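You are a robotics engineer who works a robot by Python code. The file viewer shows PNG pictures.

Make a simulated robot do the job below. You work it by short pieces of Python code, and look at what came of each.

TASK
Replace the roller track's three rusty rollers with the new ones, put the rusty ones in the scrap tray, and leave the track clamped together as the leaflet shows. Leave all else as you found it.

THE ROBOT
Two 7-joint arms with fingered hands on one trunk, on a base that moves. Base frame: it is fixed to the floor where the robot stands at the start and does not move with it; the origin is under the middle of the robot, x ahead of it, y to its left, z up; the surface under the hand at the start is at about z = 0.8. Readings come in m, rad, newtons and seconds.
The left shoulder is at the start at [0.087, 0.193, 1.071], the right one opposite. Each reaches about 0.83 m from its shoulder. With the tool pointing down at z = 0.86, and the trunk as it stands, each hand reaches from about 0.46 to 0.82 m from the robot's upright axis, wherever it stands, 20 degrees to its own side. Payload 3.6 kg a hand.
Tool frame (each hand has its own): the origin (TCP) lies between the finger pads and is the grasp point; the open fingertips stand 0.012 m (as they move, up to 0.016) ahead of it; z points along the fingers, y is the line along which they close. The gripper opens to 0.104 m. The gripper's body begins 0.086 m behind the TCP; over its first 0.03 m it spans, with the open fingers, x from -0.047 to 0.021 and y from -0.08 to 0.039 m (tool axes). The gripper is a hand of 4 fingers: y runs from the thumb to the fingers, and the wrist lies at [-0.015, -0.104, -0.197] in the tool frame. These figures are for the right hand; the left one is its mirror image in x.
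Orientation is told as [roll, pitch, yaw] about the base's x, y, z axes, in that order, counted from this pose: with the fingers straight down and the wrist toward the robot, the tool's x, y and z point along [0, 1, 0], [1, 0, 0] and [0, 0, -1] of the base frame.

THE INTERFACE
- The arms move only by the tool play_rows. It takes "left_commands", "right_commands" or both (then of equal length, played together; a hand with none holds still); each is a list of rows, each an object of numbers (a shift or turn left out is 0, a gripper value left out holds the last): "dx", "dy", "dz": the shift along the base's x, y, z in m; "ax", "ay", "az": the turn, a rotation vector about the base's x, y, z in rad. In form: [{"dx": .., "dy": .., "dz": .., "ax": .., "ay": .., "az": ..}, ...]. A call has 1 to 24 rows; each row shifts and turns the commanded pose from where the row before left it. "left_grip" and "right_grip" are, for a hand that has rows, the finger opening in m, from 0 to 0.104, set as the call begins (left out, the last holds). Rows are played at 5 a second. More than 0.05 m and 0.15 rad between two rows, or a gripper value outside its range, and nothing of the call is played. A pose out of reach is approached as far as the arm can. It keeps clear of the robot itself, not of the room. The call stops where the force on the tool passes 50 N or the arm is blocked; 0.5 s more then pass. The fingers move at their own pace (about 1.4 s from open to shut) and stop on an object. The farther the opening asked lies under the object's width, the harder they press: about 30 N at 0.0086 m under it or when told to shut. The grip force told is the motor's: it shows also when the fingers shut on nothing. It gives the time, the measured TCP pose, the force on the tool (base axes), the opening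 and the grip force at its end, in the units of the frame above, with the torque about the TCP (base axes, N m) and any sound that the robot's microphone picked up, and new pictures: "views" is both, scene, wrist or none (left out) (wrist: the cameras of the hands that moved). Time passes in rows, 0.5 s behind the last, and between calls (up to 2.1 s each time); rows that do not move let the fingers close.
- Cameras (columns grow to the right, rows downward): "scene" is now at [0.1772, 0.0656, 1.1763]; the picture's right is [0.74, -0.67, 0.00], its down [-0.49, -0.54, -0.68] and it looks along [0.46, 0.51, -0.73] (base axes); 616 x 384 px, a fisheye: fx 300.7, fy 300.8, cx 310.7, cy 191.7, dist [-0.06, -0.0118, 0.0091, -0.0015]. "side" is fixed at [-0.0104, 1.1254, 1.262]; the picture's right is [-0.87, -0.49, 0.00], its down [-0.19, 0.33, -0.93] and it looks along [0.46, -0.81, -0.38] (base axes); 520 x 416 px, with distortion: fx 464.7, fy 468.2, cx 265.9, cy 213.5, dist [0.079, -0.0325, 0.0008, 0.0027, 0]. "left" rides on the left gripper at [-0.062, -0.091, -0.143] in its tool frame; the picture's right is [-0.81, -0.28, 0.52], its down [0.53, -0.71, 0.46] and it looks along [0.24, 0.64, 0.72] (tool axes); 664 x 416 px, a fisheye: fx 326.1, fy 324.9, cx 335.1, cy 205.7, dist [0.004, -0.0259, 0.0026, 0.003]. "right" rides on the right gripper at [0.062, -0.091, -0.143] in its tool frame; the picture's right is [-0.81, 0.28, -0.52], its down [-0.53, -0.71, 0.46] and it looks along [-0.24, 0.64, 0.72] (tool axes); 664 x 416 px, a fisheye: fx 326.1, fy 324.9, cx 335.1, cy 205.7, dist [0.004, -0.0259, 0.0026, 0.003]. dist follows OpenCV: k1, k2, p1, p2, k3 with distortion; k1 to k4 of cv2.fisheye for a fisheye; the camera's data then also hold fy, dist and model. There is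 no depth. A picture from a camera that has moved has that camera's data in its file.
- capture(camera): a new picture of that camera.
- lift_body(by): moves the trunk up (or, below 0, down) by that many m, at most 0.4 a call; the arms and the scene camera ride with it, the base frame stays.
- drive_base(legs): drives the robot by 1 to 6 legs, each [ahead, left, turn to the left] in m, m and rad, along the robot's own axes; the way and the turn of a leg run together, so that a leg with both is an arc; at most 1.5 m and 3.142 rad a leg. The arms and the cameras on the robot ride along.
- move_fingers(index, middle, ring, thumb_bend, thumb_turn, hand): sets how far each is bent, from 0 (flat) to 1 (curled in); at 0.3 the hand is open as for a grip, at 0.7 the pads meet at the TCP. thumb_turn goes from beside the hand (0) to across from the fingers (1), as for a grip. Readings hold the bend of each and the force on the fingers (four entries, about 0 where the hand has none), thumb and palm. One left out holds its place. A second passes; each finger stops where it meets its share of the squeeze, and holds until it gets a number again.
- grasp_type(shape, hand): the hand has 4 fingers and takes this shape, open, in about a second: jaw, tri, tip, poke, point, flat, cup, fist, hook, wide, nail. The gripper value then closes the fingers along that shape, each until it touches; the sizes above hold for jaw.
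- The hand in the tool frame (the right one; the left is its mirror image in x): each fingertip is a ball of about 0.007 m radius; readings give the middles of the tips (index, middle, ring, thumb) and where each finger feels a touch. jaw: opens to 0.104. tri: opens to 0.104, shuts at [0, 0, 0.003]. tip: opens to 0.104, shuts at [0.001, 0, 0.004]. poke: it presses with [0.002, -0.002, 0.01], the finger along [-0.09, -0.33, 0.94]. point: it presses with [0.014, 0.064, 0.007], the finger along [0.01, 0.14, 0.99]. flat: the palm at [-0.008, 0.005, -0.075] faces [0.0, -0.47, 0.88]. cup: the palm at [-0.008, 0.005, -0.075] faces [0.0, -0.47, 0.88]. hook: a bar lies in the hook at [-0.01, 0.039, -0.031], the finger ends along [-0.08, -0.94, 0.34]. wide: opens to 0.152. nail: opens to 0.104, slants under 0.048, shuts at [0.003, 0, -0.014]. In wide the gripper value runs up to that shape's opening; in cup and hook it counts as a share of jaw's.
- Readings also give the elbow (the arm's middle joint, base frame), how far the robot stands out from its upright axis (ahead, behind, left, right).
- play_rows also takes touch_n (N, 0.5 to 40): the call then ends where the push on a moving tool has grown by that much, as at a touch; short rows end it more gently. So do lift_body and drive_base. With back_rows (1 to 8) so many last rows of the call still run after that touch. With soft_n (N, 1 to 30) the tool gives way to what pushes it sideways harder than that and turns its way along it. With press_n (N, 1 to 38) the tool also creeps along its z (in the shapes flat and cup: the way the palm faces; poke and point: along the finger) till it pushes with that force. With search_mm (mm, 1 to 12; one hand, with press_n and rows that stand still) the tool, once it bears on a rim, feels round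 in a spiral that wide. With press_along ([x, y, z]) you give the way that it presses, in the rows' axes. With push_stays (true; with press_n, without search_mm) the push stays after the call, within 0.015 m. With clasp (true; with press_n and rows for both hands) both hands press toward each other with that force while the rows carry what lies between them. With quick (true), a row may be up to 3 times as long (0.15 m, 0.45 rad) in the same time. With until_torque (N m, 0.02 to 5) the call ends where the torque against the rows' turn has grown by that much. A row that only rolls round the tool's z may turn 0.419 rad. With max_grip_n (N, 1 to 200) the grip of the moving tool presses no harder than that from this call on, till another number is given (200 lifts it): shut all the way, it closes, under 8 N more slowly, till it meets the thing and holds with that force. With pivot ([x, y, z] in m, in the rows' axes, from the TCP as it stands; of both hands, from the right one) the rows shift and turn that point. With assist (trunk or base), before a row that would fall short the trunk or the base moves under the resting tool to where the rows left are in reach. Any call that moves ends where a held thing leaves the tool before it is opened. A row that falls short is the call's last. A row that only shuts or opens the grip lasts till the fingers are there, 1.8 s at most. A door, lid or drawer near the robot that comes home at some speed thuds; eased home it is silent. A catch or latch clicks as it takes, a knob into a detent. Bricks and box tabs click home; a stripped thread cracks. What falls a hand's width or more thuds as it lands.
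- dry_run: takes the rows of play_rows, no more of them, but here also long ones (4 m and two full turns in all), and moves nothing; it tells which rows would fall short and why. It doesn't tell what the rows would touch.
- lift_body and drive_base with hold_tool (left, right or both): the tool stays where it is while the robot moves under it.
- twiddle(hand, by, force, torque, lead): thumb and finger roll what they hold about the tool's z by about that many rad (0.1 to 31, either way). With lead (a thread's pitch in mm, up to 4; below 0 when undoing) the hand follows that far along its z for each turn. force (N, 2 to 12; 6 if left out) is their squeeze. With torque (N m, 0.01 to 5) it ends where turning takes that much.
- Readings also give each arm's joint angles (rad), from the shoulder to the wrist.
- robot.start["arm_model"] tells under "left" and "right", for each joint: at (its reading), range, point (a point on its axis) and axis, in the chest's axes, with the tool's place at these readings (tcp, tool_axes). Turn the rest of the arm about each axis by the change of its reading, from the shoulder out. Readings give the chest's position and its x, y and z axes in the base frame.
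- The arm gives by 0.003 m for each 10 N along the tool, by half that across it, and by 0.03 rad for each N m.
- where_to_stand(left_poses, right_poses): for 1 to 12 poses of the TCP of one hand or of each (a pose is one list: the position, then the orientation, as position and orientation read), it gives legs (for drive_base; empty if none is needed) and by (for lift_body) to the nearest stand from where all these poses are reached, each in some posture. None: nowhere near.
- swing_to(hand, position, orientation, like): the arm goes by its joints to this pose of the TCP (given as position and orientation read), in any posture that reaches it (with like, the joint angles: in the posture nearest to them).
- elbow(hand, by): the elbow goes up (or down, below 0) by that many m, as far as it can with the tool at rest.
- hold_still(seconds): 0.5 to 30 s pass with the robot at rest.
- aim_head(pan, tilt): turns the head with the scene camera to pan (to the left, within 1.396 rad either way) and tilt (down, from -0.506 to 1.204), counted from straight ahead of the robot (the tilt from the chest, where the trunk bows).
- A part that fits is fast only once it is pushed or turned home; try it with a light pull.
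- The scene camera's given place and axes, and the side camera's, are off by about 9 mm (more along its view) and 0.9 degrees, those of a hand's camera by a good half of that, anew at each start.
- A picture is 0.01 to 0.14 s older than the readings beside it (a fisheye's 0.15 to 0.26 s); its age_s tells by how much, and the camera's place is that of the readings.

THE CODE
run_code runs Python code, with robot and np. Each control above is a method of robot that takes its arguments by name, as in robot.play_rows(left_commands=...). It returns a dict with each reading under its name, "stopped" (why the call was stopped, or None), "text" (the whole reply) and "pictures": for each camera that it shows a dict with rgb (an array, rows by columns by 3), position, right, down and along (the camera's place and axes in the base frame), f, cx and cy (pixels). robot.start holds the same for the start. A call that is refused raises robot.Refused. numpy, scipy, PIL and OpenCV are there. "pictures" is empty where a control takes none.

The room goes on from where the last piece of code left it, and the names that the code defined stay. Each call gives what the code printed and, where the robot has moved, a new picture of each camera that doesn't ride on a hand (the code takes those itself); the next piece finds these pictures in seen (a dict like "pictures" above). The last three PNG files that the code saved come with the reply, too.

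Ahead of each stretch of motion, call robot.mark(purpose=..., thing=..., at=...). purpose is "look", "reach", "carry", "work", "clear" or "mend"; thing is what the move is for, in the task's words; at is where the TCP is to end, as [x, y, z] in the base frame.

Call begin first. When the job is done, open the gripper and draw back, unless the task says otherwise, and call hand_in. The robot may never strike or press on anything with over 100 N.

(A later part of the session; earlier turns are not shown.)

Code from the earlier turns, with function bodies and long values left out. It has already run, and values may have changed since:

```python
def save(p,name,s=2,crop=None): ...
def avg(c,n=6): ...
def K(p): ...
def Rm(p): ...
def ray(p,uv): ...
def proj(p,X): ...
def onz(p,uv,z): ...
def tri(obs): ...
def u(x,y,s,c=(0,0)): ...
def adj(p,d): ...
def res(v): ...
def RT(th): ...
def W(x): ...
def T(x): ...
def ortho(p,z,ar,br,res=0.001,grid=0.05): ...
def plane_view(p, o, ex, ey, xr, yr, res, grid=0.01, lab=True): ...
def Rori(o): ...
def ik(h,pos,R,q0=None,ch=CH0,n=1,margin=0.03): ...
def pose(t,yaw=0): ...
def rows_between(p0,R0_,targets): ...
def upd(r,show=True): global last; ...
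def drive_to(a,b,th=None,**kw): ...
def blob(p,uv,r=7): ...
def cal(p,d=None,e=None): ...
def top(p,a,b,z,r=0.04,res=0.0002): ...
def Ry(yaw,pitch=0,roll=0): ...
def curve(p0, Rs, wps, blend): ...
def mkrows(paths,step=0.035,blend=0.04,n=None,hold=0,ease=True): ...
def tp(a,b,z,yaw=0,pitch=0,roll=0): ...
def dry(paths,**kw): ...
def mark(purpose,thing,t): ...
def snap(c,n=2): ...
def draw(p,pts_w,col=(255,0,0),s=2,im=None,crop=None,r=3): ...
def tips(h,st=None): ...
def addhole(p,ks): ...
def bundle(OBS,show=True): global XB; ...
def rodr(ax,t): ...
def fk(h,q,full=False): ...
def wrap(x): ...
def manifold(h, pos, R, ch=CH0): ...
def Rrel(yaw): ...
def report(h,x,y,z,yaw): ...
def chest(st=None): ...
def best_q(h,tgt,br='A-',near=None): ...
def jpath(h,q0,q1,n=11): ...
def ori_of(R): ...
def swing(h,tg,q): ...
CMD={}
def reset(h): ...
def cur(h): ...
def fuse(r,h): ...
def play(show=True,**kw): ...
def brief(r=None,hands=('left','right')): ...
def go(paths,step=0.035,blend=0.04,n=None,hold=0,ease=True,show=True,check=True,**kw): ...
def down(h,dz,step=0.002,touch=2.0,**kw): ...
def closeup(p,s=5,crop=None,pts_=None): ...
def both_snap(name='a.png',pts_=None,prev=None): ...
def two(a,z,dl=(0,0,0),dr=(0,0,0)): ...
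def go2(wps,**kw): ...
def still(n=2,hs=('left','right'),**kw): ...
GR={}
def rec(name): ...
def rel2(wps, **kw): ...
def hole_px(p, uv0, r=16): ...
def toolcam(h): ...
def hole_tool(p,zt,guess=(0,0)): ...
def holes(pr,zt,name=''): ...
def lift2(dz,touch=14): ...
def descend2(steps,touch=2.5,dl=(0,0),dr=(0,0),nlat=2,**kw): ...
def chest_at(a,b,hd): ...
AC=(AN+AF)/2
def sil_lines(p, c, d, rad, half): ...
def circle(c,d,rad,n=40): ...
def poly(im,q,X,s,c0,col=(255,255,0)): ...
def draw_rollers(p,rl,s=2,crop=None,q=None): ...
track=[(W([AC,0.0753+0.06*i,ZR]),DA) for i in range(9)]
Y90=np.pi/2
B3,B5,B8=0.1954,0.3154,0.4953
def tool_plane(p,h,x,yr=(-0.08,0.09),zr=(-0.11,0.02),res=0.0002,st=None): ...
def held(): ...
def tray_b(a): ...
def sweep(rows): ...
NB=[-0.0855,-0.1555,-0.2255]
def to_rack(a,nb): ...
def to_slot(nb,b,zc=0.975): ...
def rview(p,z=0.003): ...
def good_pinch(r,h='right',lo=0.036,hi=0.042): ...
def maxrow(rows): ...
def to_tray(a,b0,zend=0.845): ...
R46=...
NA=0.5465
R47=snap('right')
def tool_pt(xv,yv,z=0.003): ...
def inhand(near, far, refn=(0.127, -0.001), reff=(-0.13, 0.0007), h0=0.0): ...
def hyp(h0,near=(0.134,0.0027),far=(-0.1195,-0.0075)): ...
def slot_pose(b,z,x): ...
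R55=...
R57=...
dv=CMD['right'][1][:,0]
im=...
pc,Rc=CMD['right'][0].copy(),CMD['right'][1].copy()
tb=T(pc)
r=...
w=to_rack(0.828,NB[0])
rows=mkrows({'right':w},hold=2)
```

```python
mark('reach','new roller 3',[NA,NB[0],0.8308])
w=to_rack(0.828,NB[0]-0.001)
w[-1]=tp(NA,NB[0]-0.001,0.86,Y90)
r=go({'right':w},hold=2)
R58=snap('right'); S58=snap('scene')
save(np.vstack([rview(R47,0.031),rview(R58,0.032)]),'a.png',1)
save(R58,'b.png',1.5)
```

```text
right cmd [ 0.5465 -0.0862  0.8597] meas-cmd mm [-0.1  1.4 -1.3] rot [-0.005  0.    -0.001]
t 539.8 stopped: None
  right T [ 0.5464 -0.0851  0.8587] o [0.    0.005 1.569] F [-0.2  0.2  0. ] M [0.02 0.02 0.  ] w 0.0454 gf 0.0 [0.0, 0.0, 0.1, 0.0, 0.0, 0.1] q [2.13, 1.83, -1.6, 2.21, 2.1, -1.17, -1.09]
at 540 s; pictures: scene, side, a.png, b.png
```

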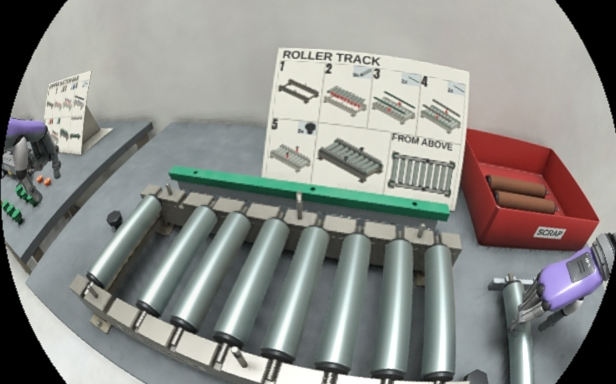

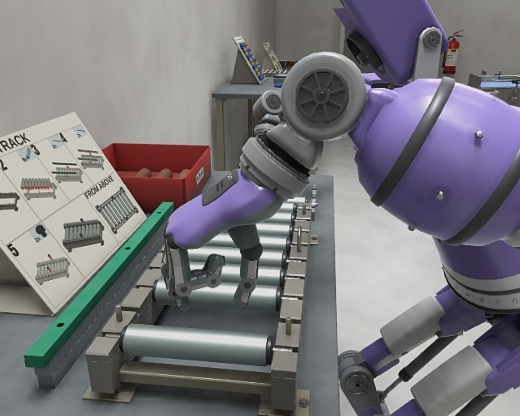

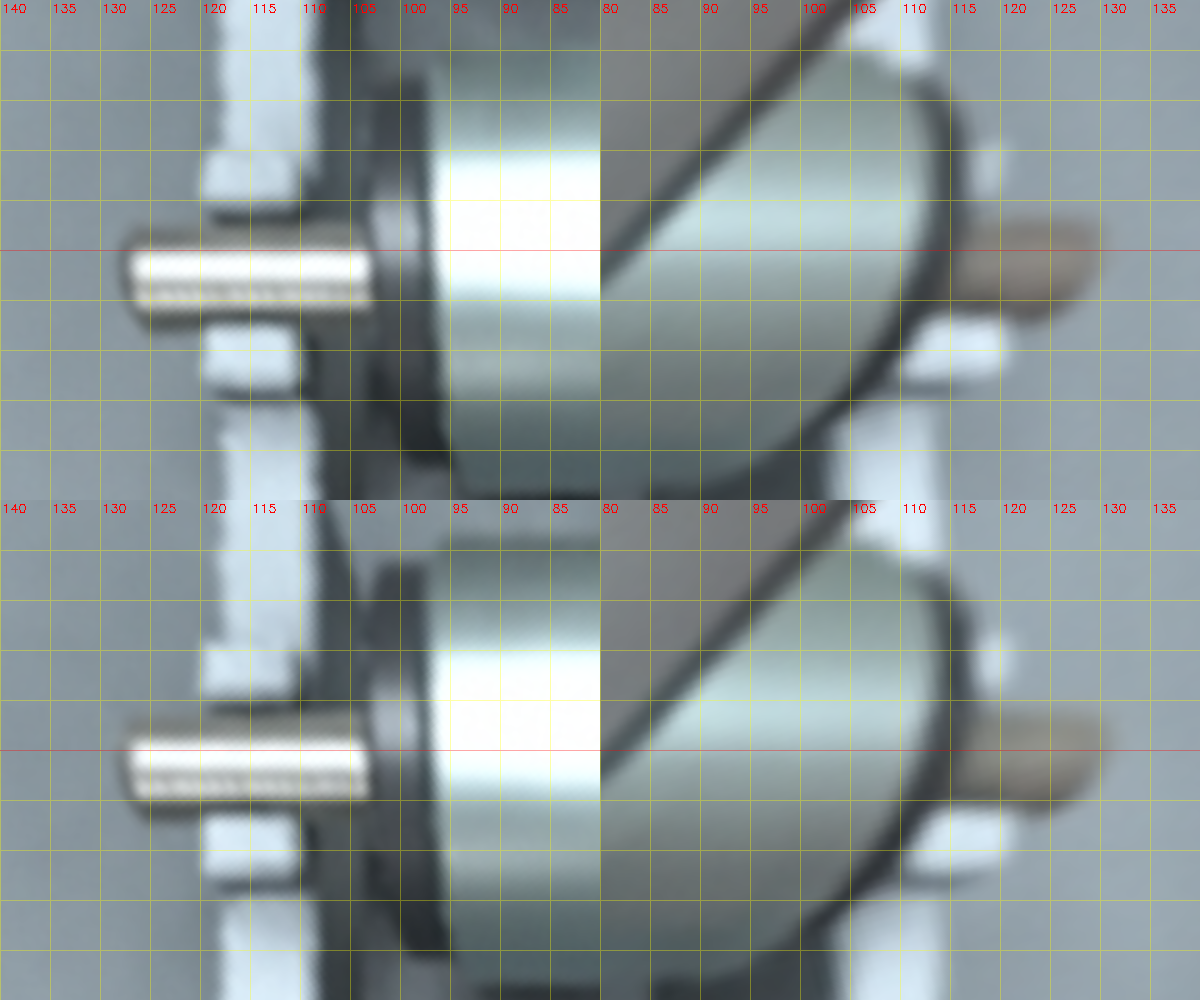

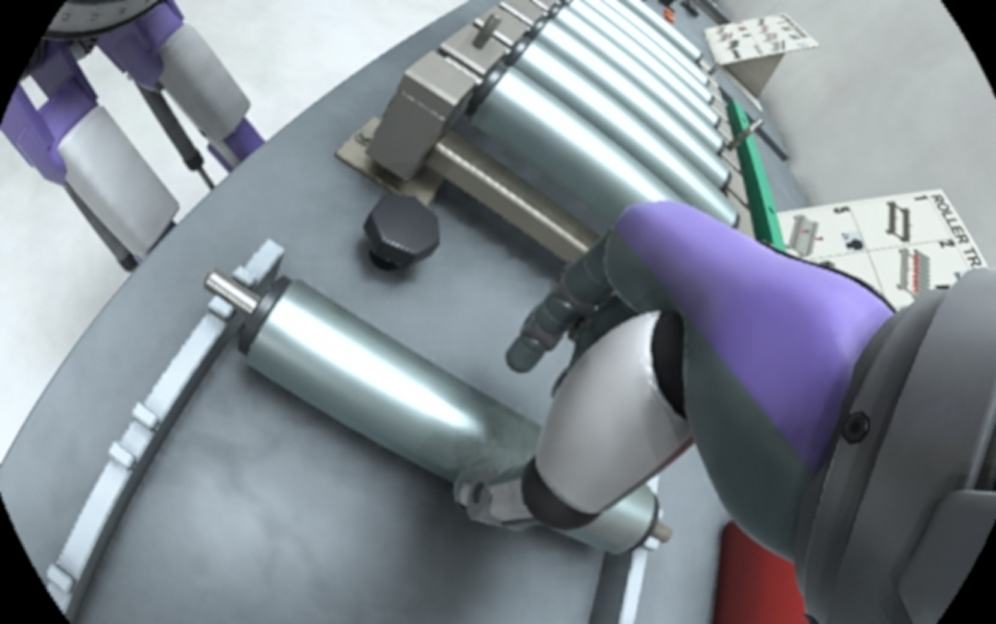

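```python
r=go({'right':[tp(NA-0.0008,NB[0]-0.0015,0.8308,Y90)]},step=0.0048,ease=False,touch_n=2.5)
if not r['stopped']:
    r=still(3,['right'],right_grip=0.0,max_grip_n=20)
    print(good_pinch(r))
    R59=snap('right')
    save(np.vstack([rview(R55),rview(R59)]),'a.png',1)
```

```text
right cmd [ 0.5457 -0.0873  0.8305] meas-cmd mm [ 0.1 -1.3 -1.6] rot [-0.005  0.    -0.001]
t 541.6 stopped: None
  right T [ 0.5458 -0.0883  0.8292] o [0.    0.005 1.569] F [-1.   0.3  0.8] M [-0.02 -0.04  0.04] w 0.0454 gf 0.1 [0.0, 0.0, 0.0, 0.0, 0.0, 0.0] q [2.08, 1.82, -1.66, 2.2, 2.07, -1.09, -1.15]
  right cmd [ 0.5457 -0.0873  0.8305] meas-cmd mm [-0.4 -0.7 -1.5] rot [-0.004 -0.     0.001]
t 543.3 stopped: None
   right_touch : [[0.0, 0.0181, 0.0041], None, None, [-0.0003, -0.02, 0.0028]]
  right T [ 0.5453 -0.088   0.829 ] o [0.    0.005 1.571] F [0.  0.  0.3] M [0.03 0.01 0.05] w 0.0321 gf 20.7 [18.7, 0.0, 0.1, 0.0, 18.7, 0.0] q [2.08, 1.82, -1.66, 2.2, 2.07, -1.09, -1.15]
True
at 543 s; pictures: scene, side, a.png
```

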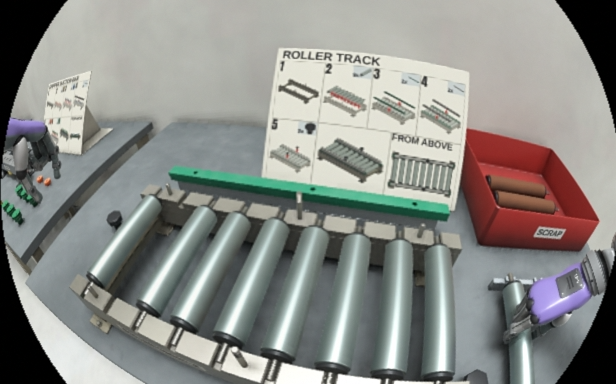

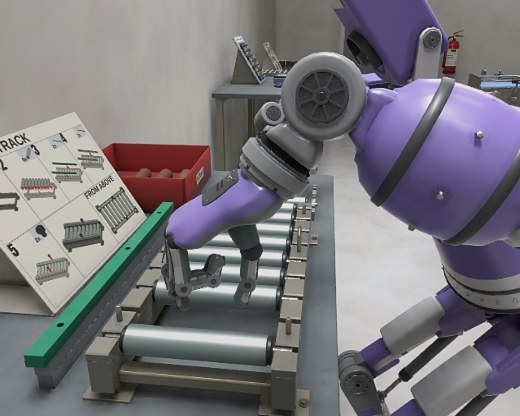

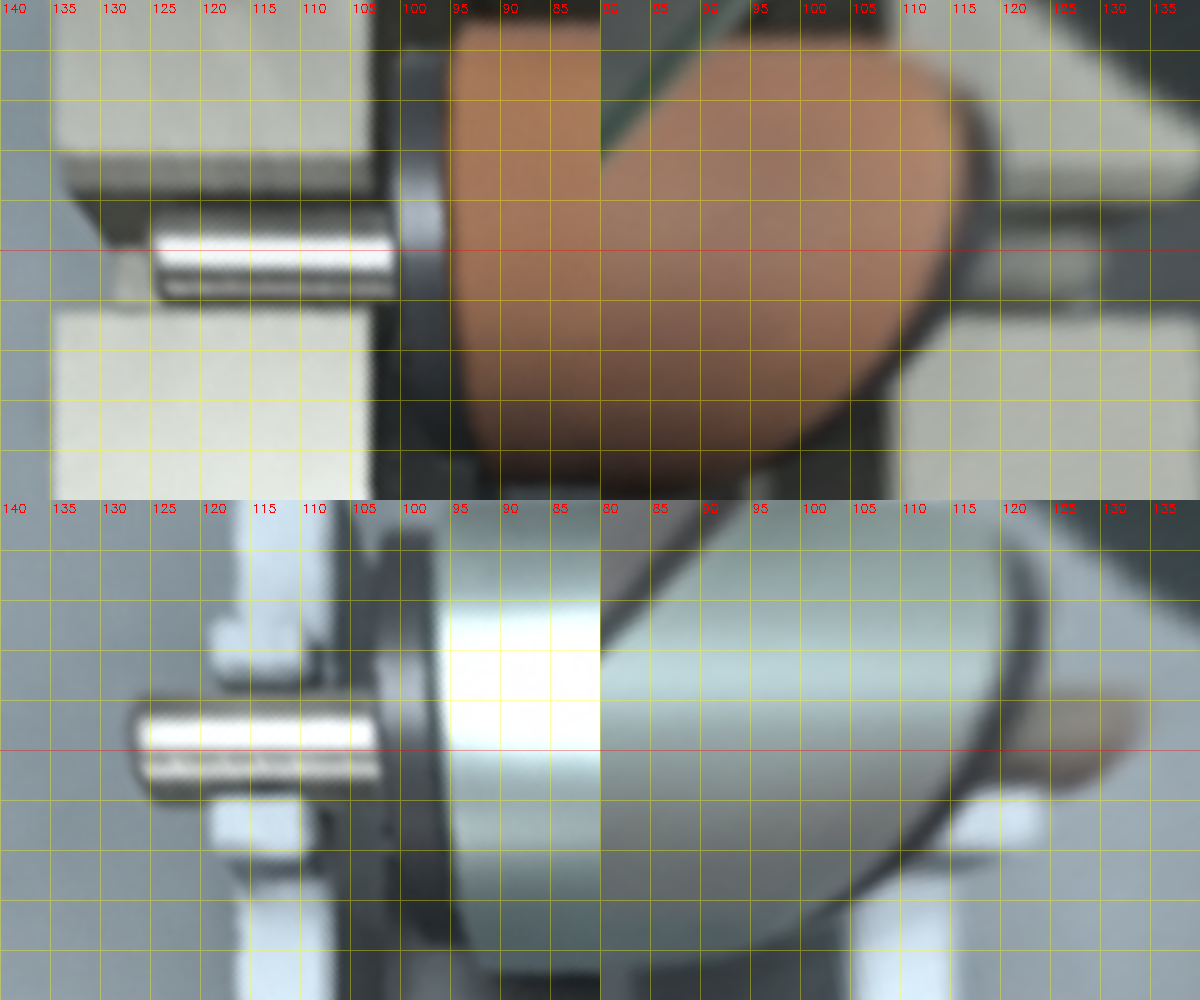

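```python
mark('carry','new roller 3',[AC,B8,0.877])
r=go({'right':[tp(NA-0.0008,NB[0]-0.0015,0.87,Y90)]},step=0.015)
if not r['stopped'] and good_pinch(r):
    w=to_slot(NB[0],B8,zc=0.975)
    for x in w: print(T(x[0]).round(4))
    rows=mkrows({'right':w},hold=2); print(len(rows['right_commands']),maxrow(rows['right_commands']))
    if maxrow(rows['right_commands'])[0]<0.049:
        r=go({'right':w},hold=2)
        R60=snap('right'); S60=snap('scene')
        save(np.vstack([rview(R55),rview(R60)]),'a.png',1)
        save(draw_rollers(S60,[held(),track[6],track[8]],7,(60,170,210,330)),'b.png',1)
```

```text
right cmd [ 0.5457 -0.087   0.87  ] meas-cmd mm [-0.2  1.8 -0.2] rot [0.006 0.001 0.001]
t 544.7 stopped: None
   right_touch : [[0.0002, 0.0194, 0.0039], None, None, [-0.0008, -0.0201, 0.003]]
  right T [ 0.5455 -0.0852  0.8698] o [ 0.001 -0.006  1.571] F [ 0.   0.1 -3.1] M [ 0.04 -0.03  0.02] w 0.0318 gf 20.0 [18.3, 0.0, 0.1, 0.1, 18.5, 0.1] q [2.11, 1.83, -1.55, 2.21, 2.13, -1.19, -1.09]
[ 0.5465 -0.0855  0.94  ]
[ 0.5568 -0.      0.975 ]
[0.5668 0.4953 0.975 ]
[0.5668 0.4953 0.912 ]
24 (np.float64(0.03713682664940404), np.float64(2.480079708443526e-19))
  right cmd [0.5667 0.4953 0.912 ] meas-cmd mm [-0.5  1.9 -2.3] rot [0.006 0.001 0.001]
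t 549.6 stopped: None
   right_touch : [[-0.0002, 0.0187, 0.0037], None, None, [-0.0008, -0.0197, 0.0033]]
  right T [0.5663 0.4972 0.9097] o [ 0.001 -0.006  1.571] F [-0.1  0.  -3.5] M [-0.02  0.04 -0.01] w 0.0315 gf 20.4 [18.8, 0.0, 0.0, 0.0, 18.8, 0.0] q [2.26, -0.08, -1.59, 1.36, 1.61, -0.92, 0.11]
at 550 s; pictures: scene, side, a.png, b.png
```

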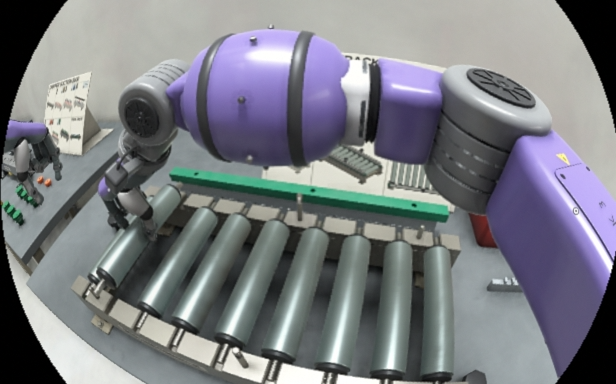

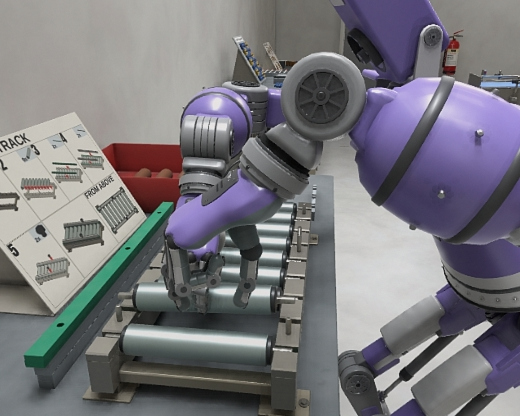

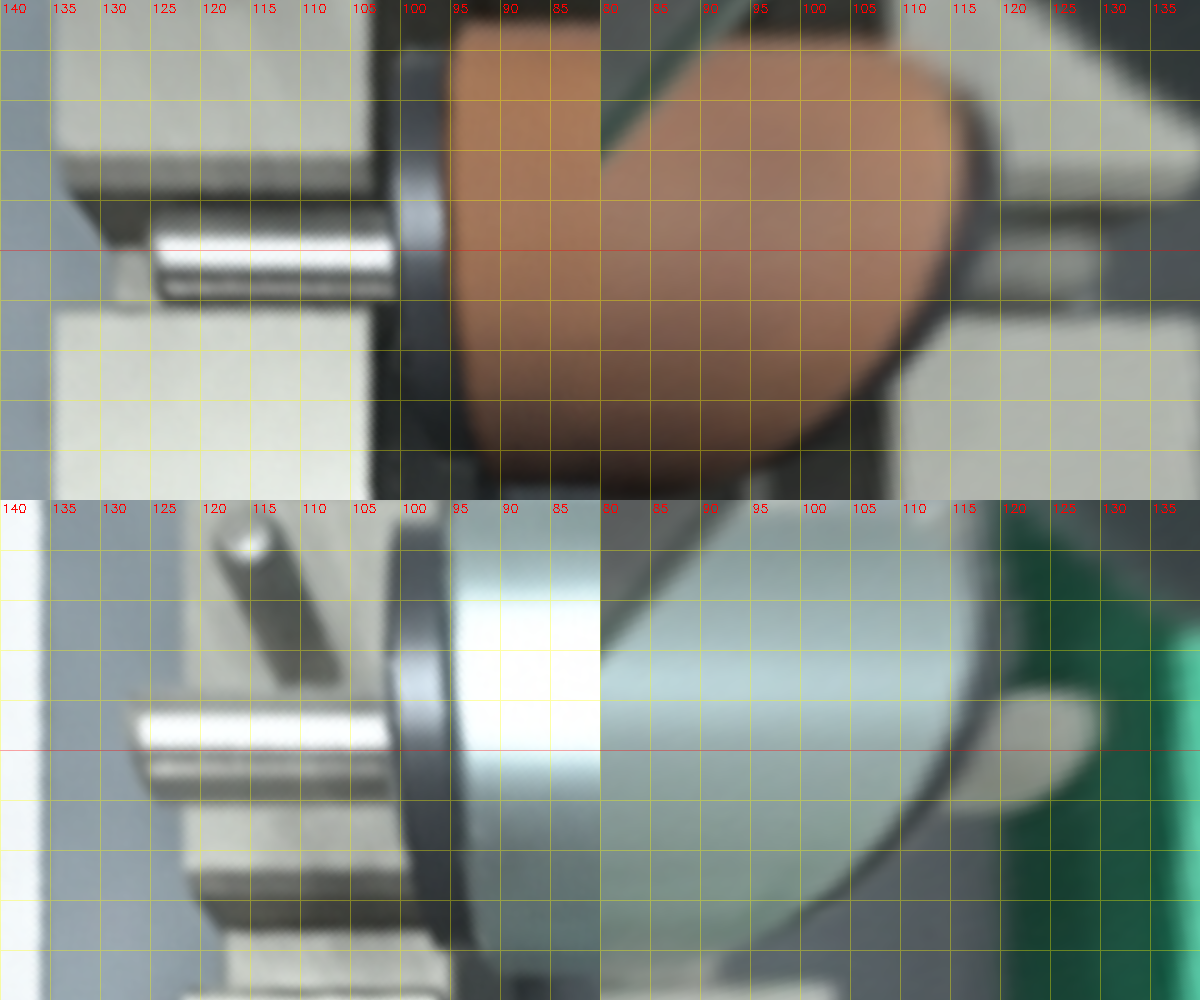

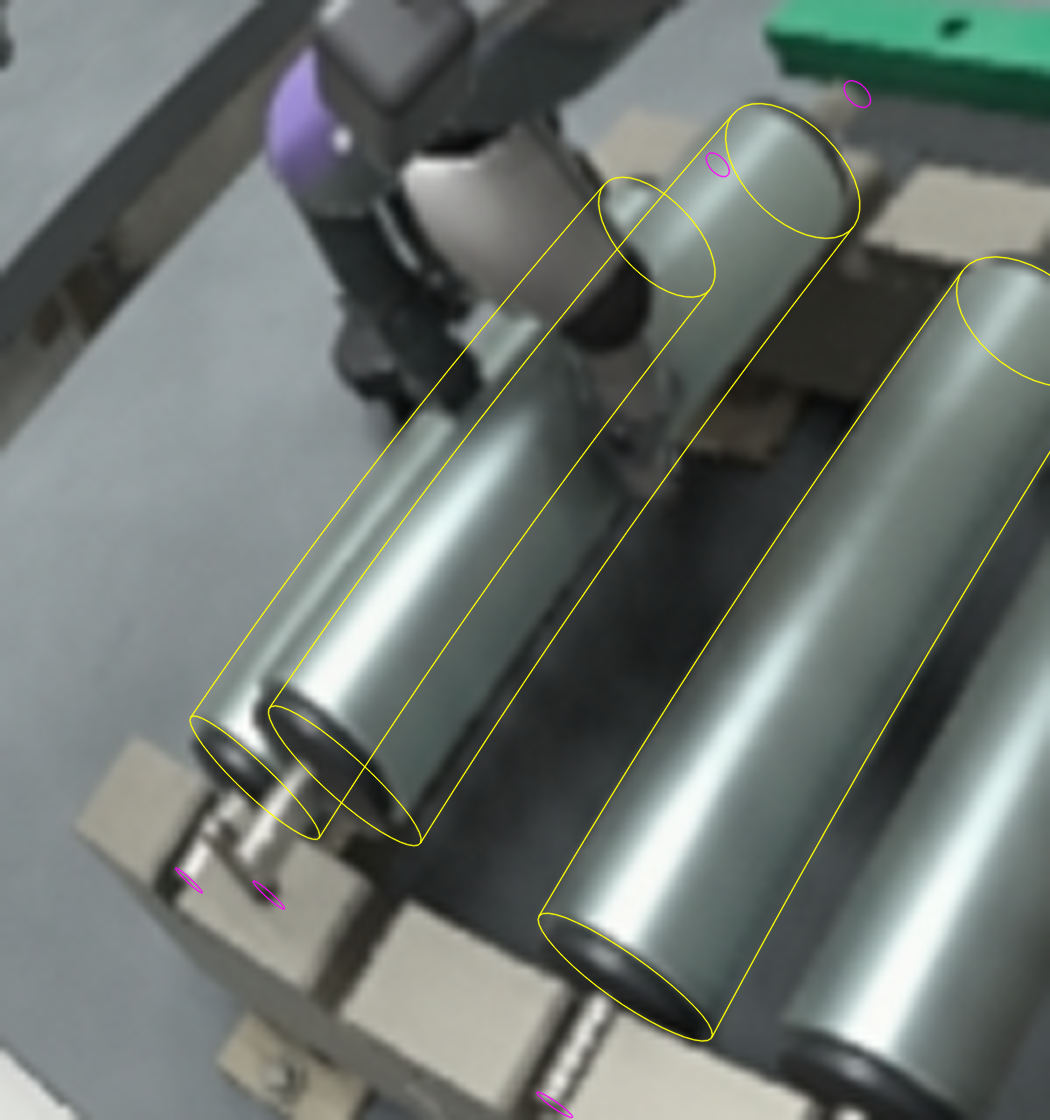

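```python
x=inhand((0.1265,0.0007),(-0.1302,0.0),refn=(0.1245,-0.0008),reff=(-0.130,-0.001),h0=0.0012); print(x.round(4))
XIN=x.copy(); XIN[3]*=0.7
r=go({'right':[slot_pose(B8-0.0005,0.902,XIN),slot_pose(B8-0.0005,0.872,XIN)]},step=0.0035,blend=0.003,ease=False,touch_n=3)
R61=snap('right'); S61=snap('scene')
save(np.vstack([rview(R55),rview(R61)]),'a.png',1)
save(draw_rollers(S61,[track[7],track[6],track[8]],7,(60,170,210,330)),'b.png',1)
```

```text
[ 0.0016  0.0005  0.0026 -0.0012]
  right cmd [0.5683 0.4943 0.8847] meas-cmd mm [-0.8  2.1 -0. ] rot [0.006 0.001 0.003]
t 552.1 stopped: stopped in row 10 (right hand): the force on the tool changed by as much as was asked; the commanded pose now lies on the row's line, as far along as the tool got
   right_touch : [[-0.0002, 0.0187, 0.0041], None, None, [-0.0007, -0.0205, 0.0025]]
  right T [0.5676 0.4964 0.8847] o [ 0.001 -0.006  1.573] F [-2.6 -1.  -3.1] M [0.02 0.   0.03] w 0.0318 gf 20.2 [19.0, 0.0, 0.0, 0.1, 19.6, 0.0] q [2.22, -0.07, -1.63, 1.36, 1.58, -0.87, 0.11]
at 552 s; pictures: scene, side, a.png, b.png
```

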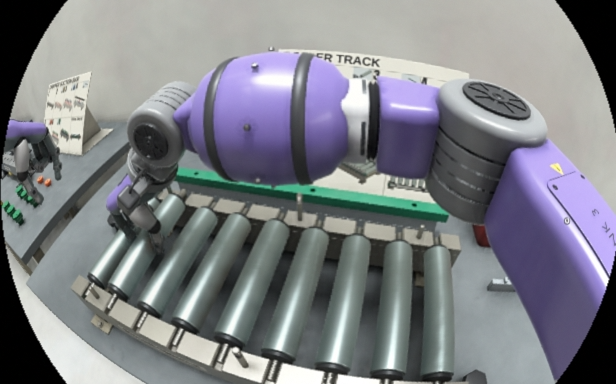

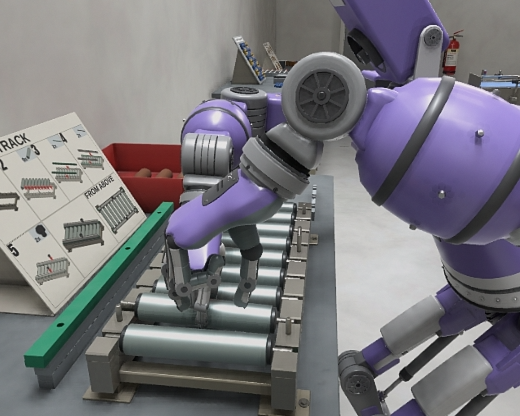

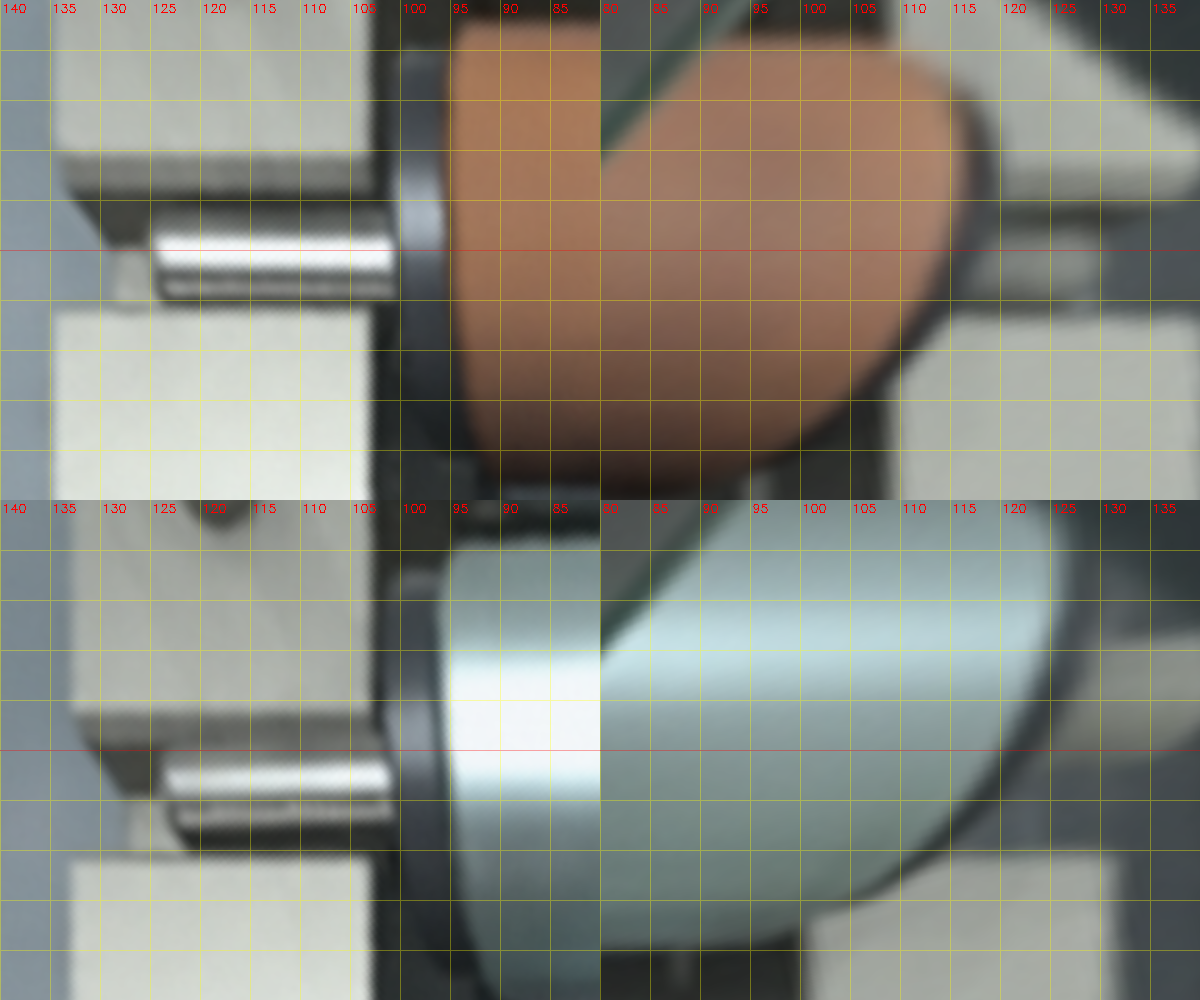

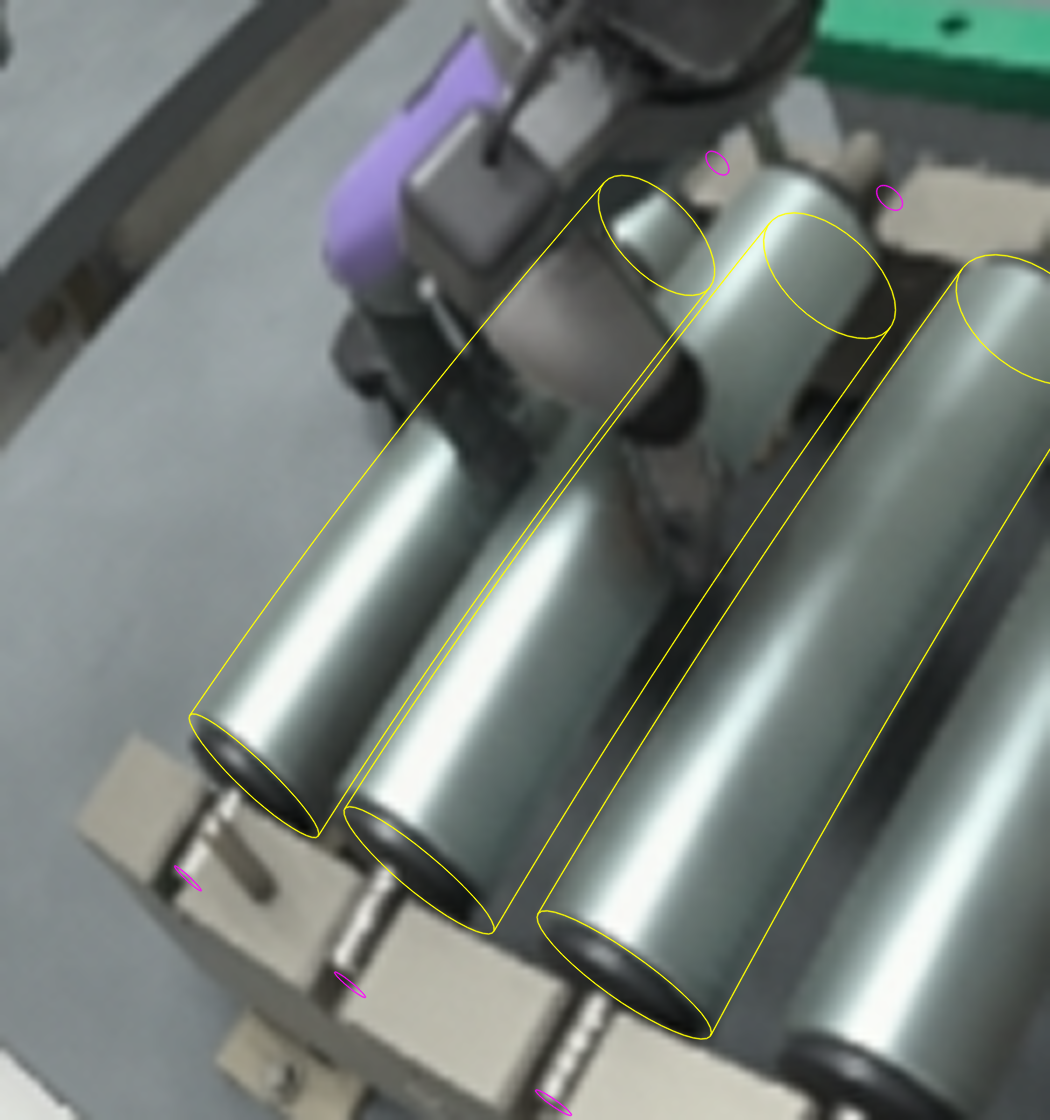

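```python
D61=snap('side')
save(draw_rollers(D61,[track[7],track[8]],7,(105,270,305,370)),'a.png',1)
save(R61,'b.png',4,(380,260,540,416))
save(R55,'c.png',4,(380,260,540,416))
```

```text
at 552 s; pictures: a.png, b.png, c.png
```

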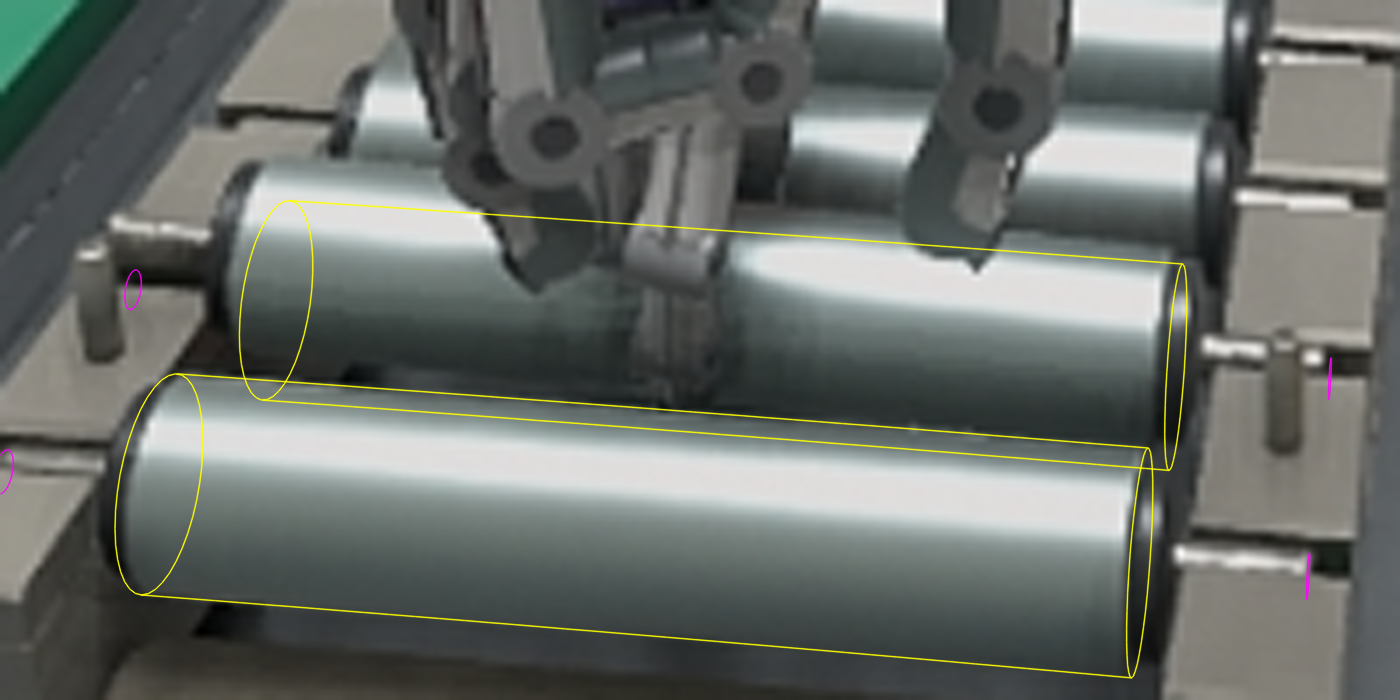

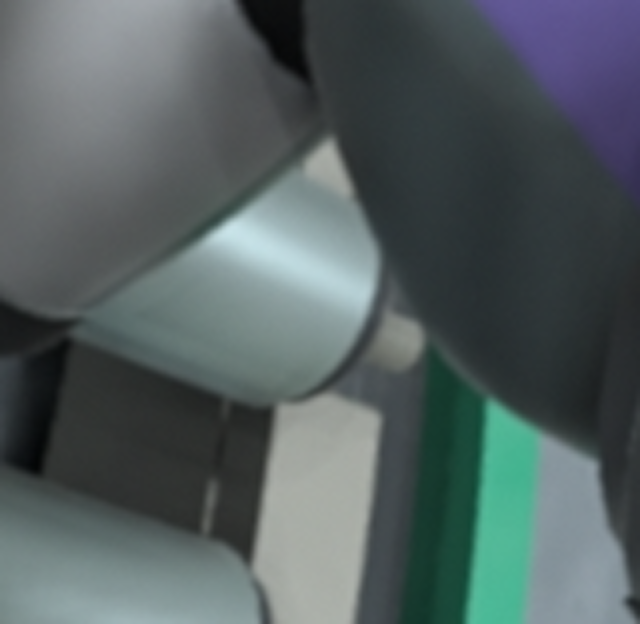

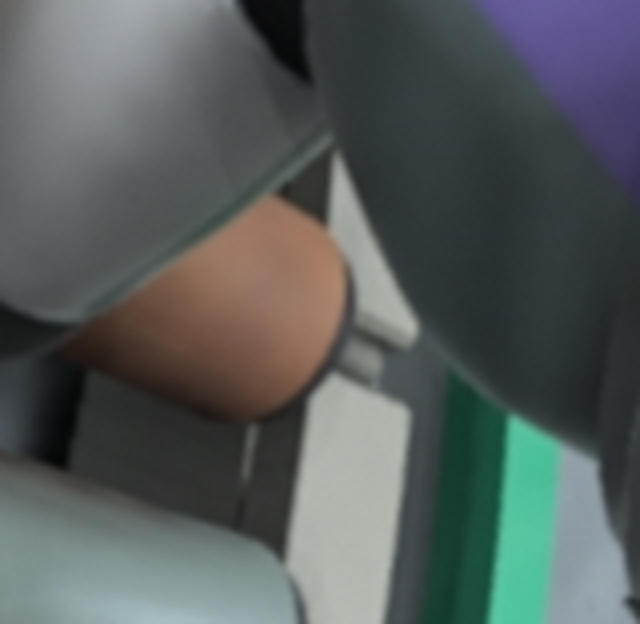

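```python
pc,Rc=CMD['right'][0].copy(),CMD['right'][1].copy(); tb=T(pc)
r=go({'right':[(W([tb[0]-0.002,tb[1],tb[2]-0.001]),Rc),(W([tb[0]-0.002,tb[1],0.873]),Rc)]},step=0.002,blend=0.001,ease=False,touch_n=4)
R62=snap('right'); D62=snap('side')
save(np.vstack([rview(R55),rview(R62)]),'a.png',1)
save(draw_rollers(D62,[track[7],track[8]],7,(105,270,305,370)),'b.png',1)
```

```text
right cmd [0.5663 0.4943 0.8756] meas-cmd mm [-0.9  1.6 -0. ] rot [0.006 0.001 0.001]
t 554.4 stopped: stopped in row 7 (right hand): the force on the tool changed by as much as was asked; the commanded pose now lies on the row's line, as far along as the tool got
   right_touch : [[0.0004, 0.0193, 0.0032], None, None, [0.0002, -0.0207, 0.0025]]
  right T [0.5654 0.4959 0.8756] o [ 0.001 -0.006  1.571] F [-0.4 -1.9 -2.2] M [-0.01 -0.02  0.01] w 0.0318 gf 19.6 [18.9, 0.0, 0.0, 0.0, 20.3, 0.0] q [2.18, -0.07, -1.62, 1.37, 1.53, -0.88, 0.12]
at 554 s; pictures: scene, side, a.png, b.png
```

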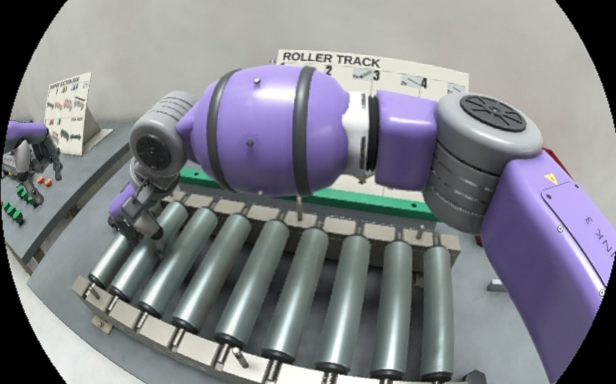

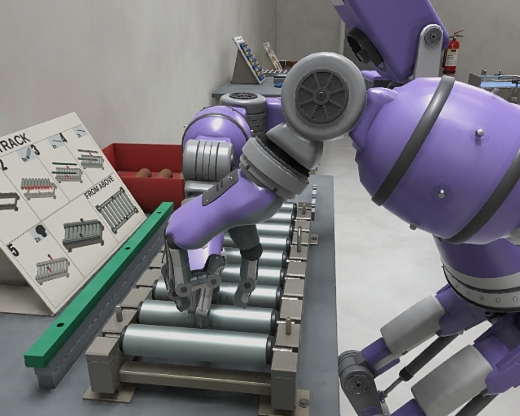

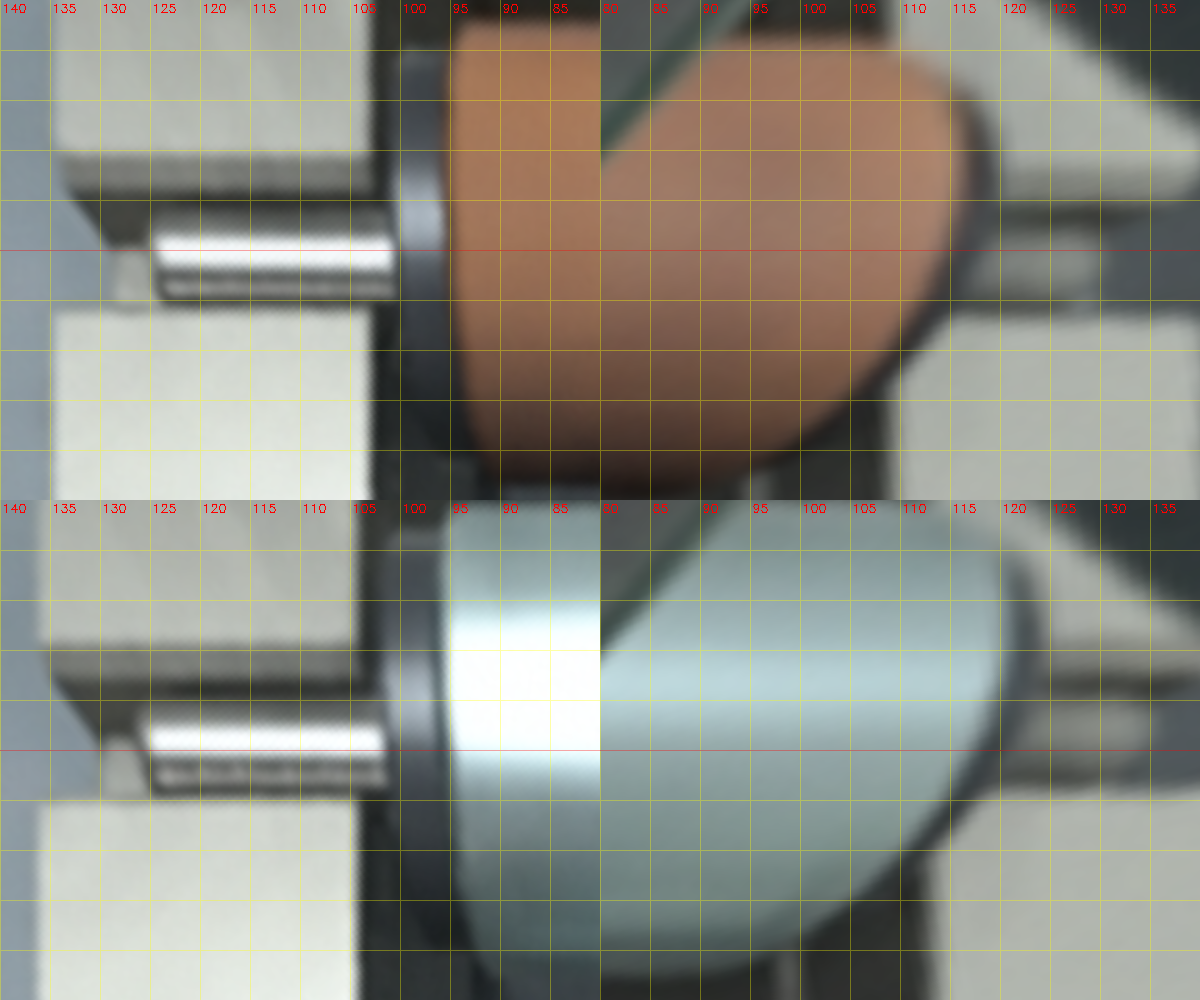

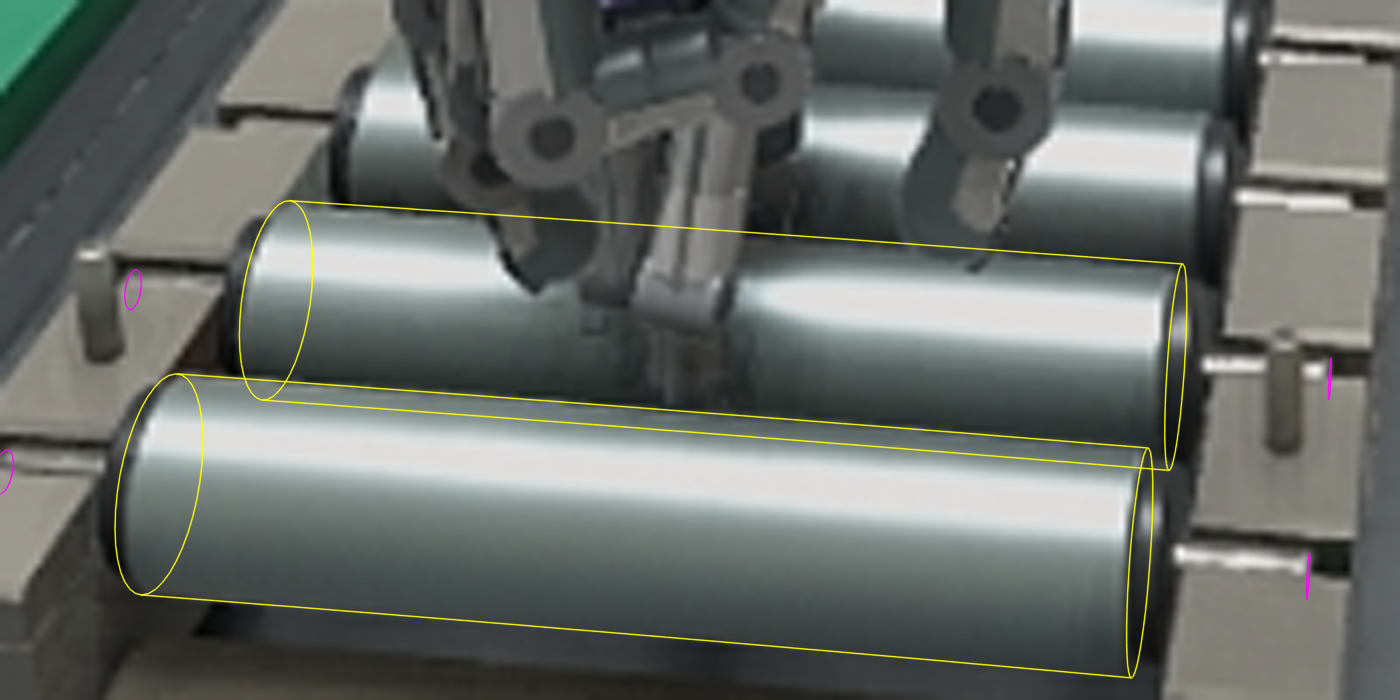

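```python
mark('clear','new roller 3',[AC,B8,0.975])
r=still(2,['right'],right_grip=0.042)
r=go({'right':[tp(AC,B8-0.0005,0.925,Y90),tp(AC,B8-0.02,0.975,Y90-0.1)]},step=0.025,blend=0.02)
D63=snap('side'); S63=snap('scene')
save(draw_rollers(S63,list(track),3,(50,170,480,384)),'a.png',1)
for k,v in GR.items(): print(k,v)
```

```text
right cmd [0.5663 0.4943 0.8756] meas-cmd mm [-1.   1.9  0.2] rot [0.007 0.002 0.001]
t 555.6 stopped: None
   right_touch : [[0.0013, 0.0424, -0.0083], None, None, None]
  right T [0.5653 0.4961 0.8758] o [ 0.002 -0.007  1.571] F [ 0.1 -1.5 -0.1] M [ 0.04 -0.01 -0.02] w 0.0421 gf 0.2 [2.7, 0.0, 0.1, 0.1, 0.0, 0.0] q [2.18, -0.07, -1.62, 1.37, 1.53, -0.88, 0.12]
  right cmd [0.5668 0.4758 0.9752] meas-cmd mm [0.2 2.4 1.2] rot [ 0.007 -0.002  0.01 ]
t 557.3 stopped: None
  right T [0.567  0.4777 0.9762] o [-0.001 -0.007  1.48 ] F [-0.2 -0.5  0.8] M [-0.02 -0.01 -0.01] w 0.0432 gf 0.0 [0.0, 0.0, 0.1, 0.0, 0.0, 0.0] q [2.38, -0.01, -1.51, 1.44, 1.63, -1.02, 0.25]
far bar pick {'left': (array([0.6848, 0.5252, 0.9079]), array([[-0.3821,  0.9241,  0.0007],
       [ 0.9241,  0.3821,  0.0003],
       [-0.    ,  0.0007, -1.    ]])), 'right': (array([0.6846, 0.1052, 0.9079]), array([[-0.3831,  0.9237,  0.0013],
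       [ 0.9237,  0.3831,  0.0006],
       [ 0.    ,  0.0014, -1.    ]]))}
far bar set {'left': (array([0.7752, 0.5252, 0.8157]), array([[-0.3821,  0.9241,  0.0007],
       [ 0.9241,  0.3821,  0.0003],
       [-0.    ,  0.0007, -1.    ]])), 'right': (array([0.775 , 0.1052, 0.816 ]), array([[-0.3831,  0.9237,  0.0013],
       [ 0.9237,  0.3831,  0.0006],
       [ 0.    ,  0.0014, -1.    ]]))}
near bar pick {'left': (array([0.4487, 0.5248, 0.9081]), array([[-0.3818,  0.9243, -0.0005],
       [ 0.9243,  0.3818, -0.0006],
       [-0.0004, -0.0007, -1.    ]])), 'right': (array([0.449 , 0.1051, 0.9082]), array([[-0.3828,  0.9238,  0.0005],
       [ 0.9238,  0.3828, -0.0002],
       [-0.0004,  0.0004, -1.    ]]))}
near bar set {'left': (array([0.7765, 0.5248, 0.8405]), array([[-0.3818,  0.9243, -0.0005],
       [ 0.9243,  0.3818, -0.0006],
       [-0.0004, -0.0007, -1.    ]])), 'right': (array([0.7775, 0.1051, 0.8411]), array([[-0.3828,  0.9238,  0.0005],
       [ 0.9238,  0.3828, -0.0002],
       [-0.0004,  0.0004, -1.    ]]))}
far strip pick {'left': (array([0.6848, 0.5255, 0.891 ]), array([[-0.3812,  0.9245, -0.0002],
       [ 0.9245,  0.3812, -0.0006],
       [-0.0004, -0.0004, -1.    ]])), 'right': (array([0.6846, 0.1053, 0.8911]), array([[-0.3828,  0.9238,  0.0007],
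       [ 0.9238,  0.3828, -0.0006],
       [-0.0008,  0.0004, -1.    ]]))}
far strip set {'left': (array([0.7757, 0.5255, 0.8558]), array([[-0.3812,  0.9245, -0.0002],
       [ 0.9245,  0.3812, -0.0006],
       [-0.0004, -0.0004, -1.    ]])), 'right': (array([0.7755, 0.1053, 0.8581]), array([[-0.3828,  0.9238,  0.0007],
       [ 0.9238,  0.3828, -0.0006],
       [-0.0008,  0.0004, -1.    ]]))}
near strip pick {'left': (array([0.4488, 0.5254, 0.891 ]), array([[-0.3837,  0.9235,  0.0004],
       [ 0.9235,  0.3837,  0.0013],
       [ 0.001 ,  0.0008, -1.    ]])), 'right': (array([0.449 , 0.1057, 0.8908]), array([[-0.3827,  0.9239,  0.0005],
       [ 0.9239,  0.3827, -0.    ],
       [-0.0002,  0.0004, -1.    ]]))}
near strip set {'left': (array([0.7755, 0.5254, 0.8682]), array([[-0.3837,  0.9235,  0.0004],
       [ 0.9235,  0.3837,  0.0013],
       [ 0.001 ,  0.0008, -1.    ]])), 'right': (array([0.7757, 0.1057, 0.8676]), array([[-0.3827,  0.9239,  0.0005],
       [ 0.9239,  0.3827, -0.    ],
       [-0.0002,  0.0004, -1.    ]]))}
at 557 s; pictures: scene, side, a.png
```

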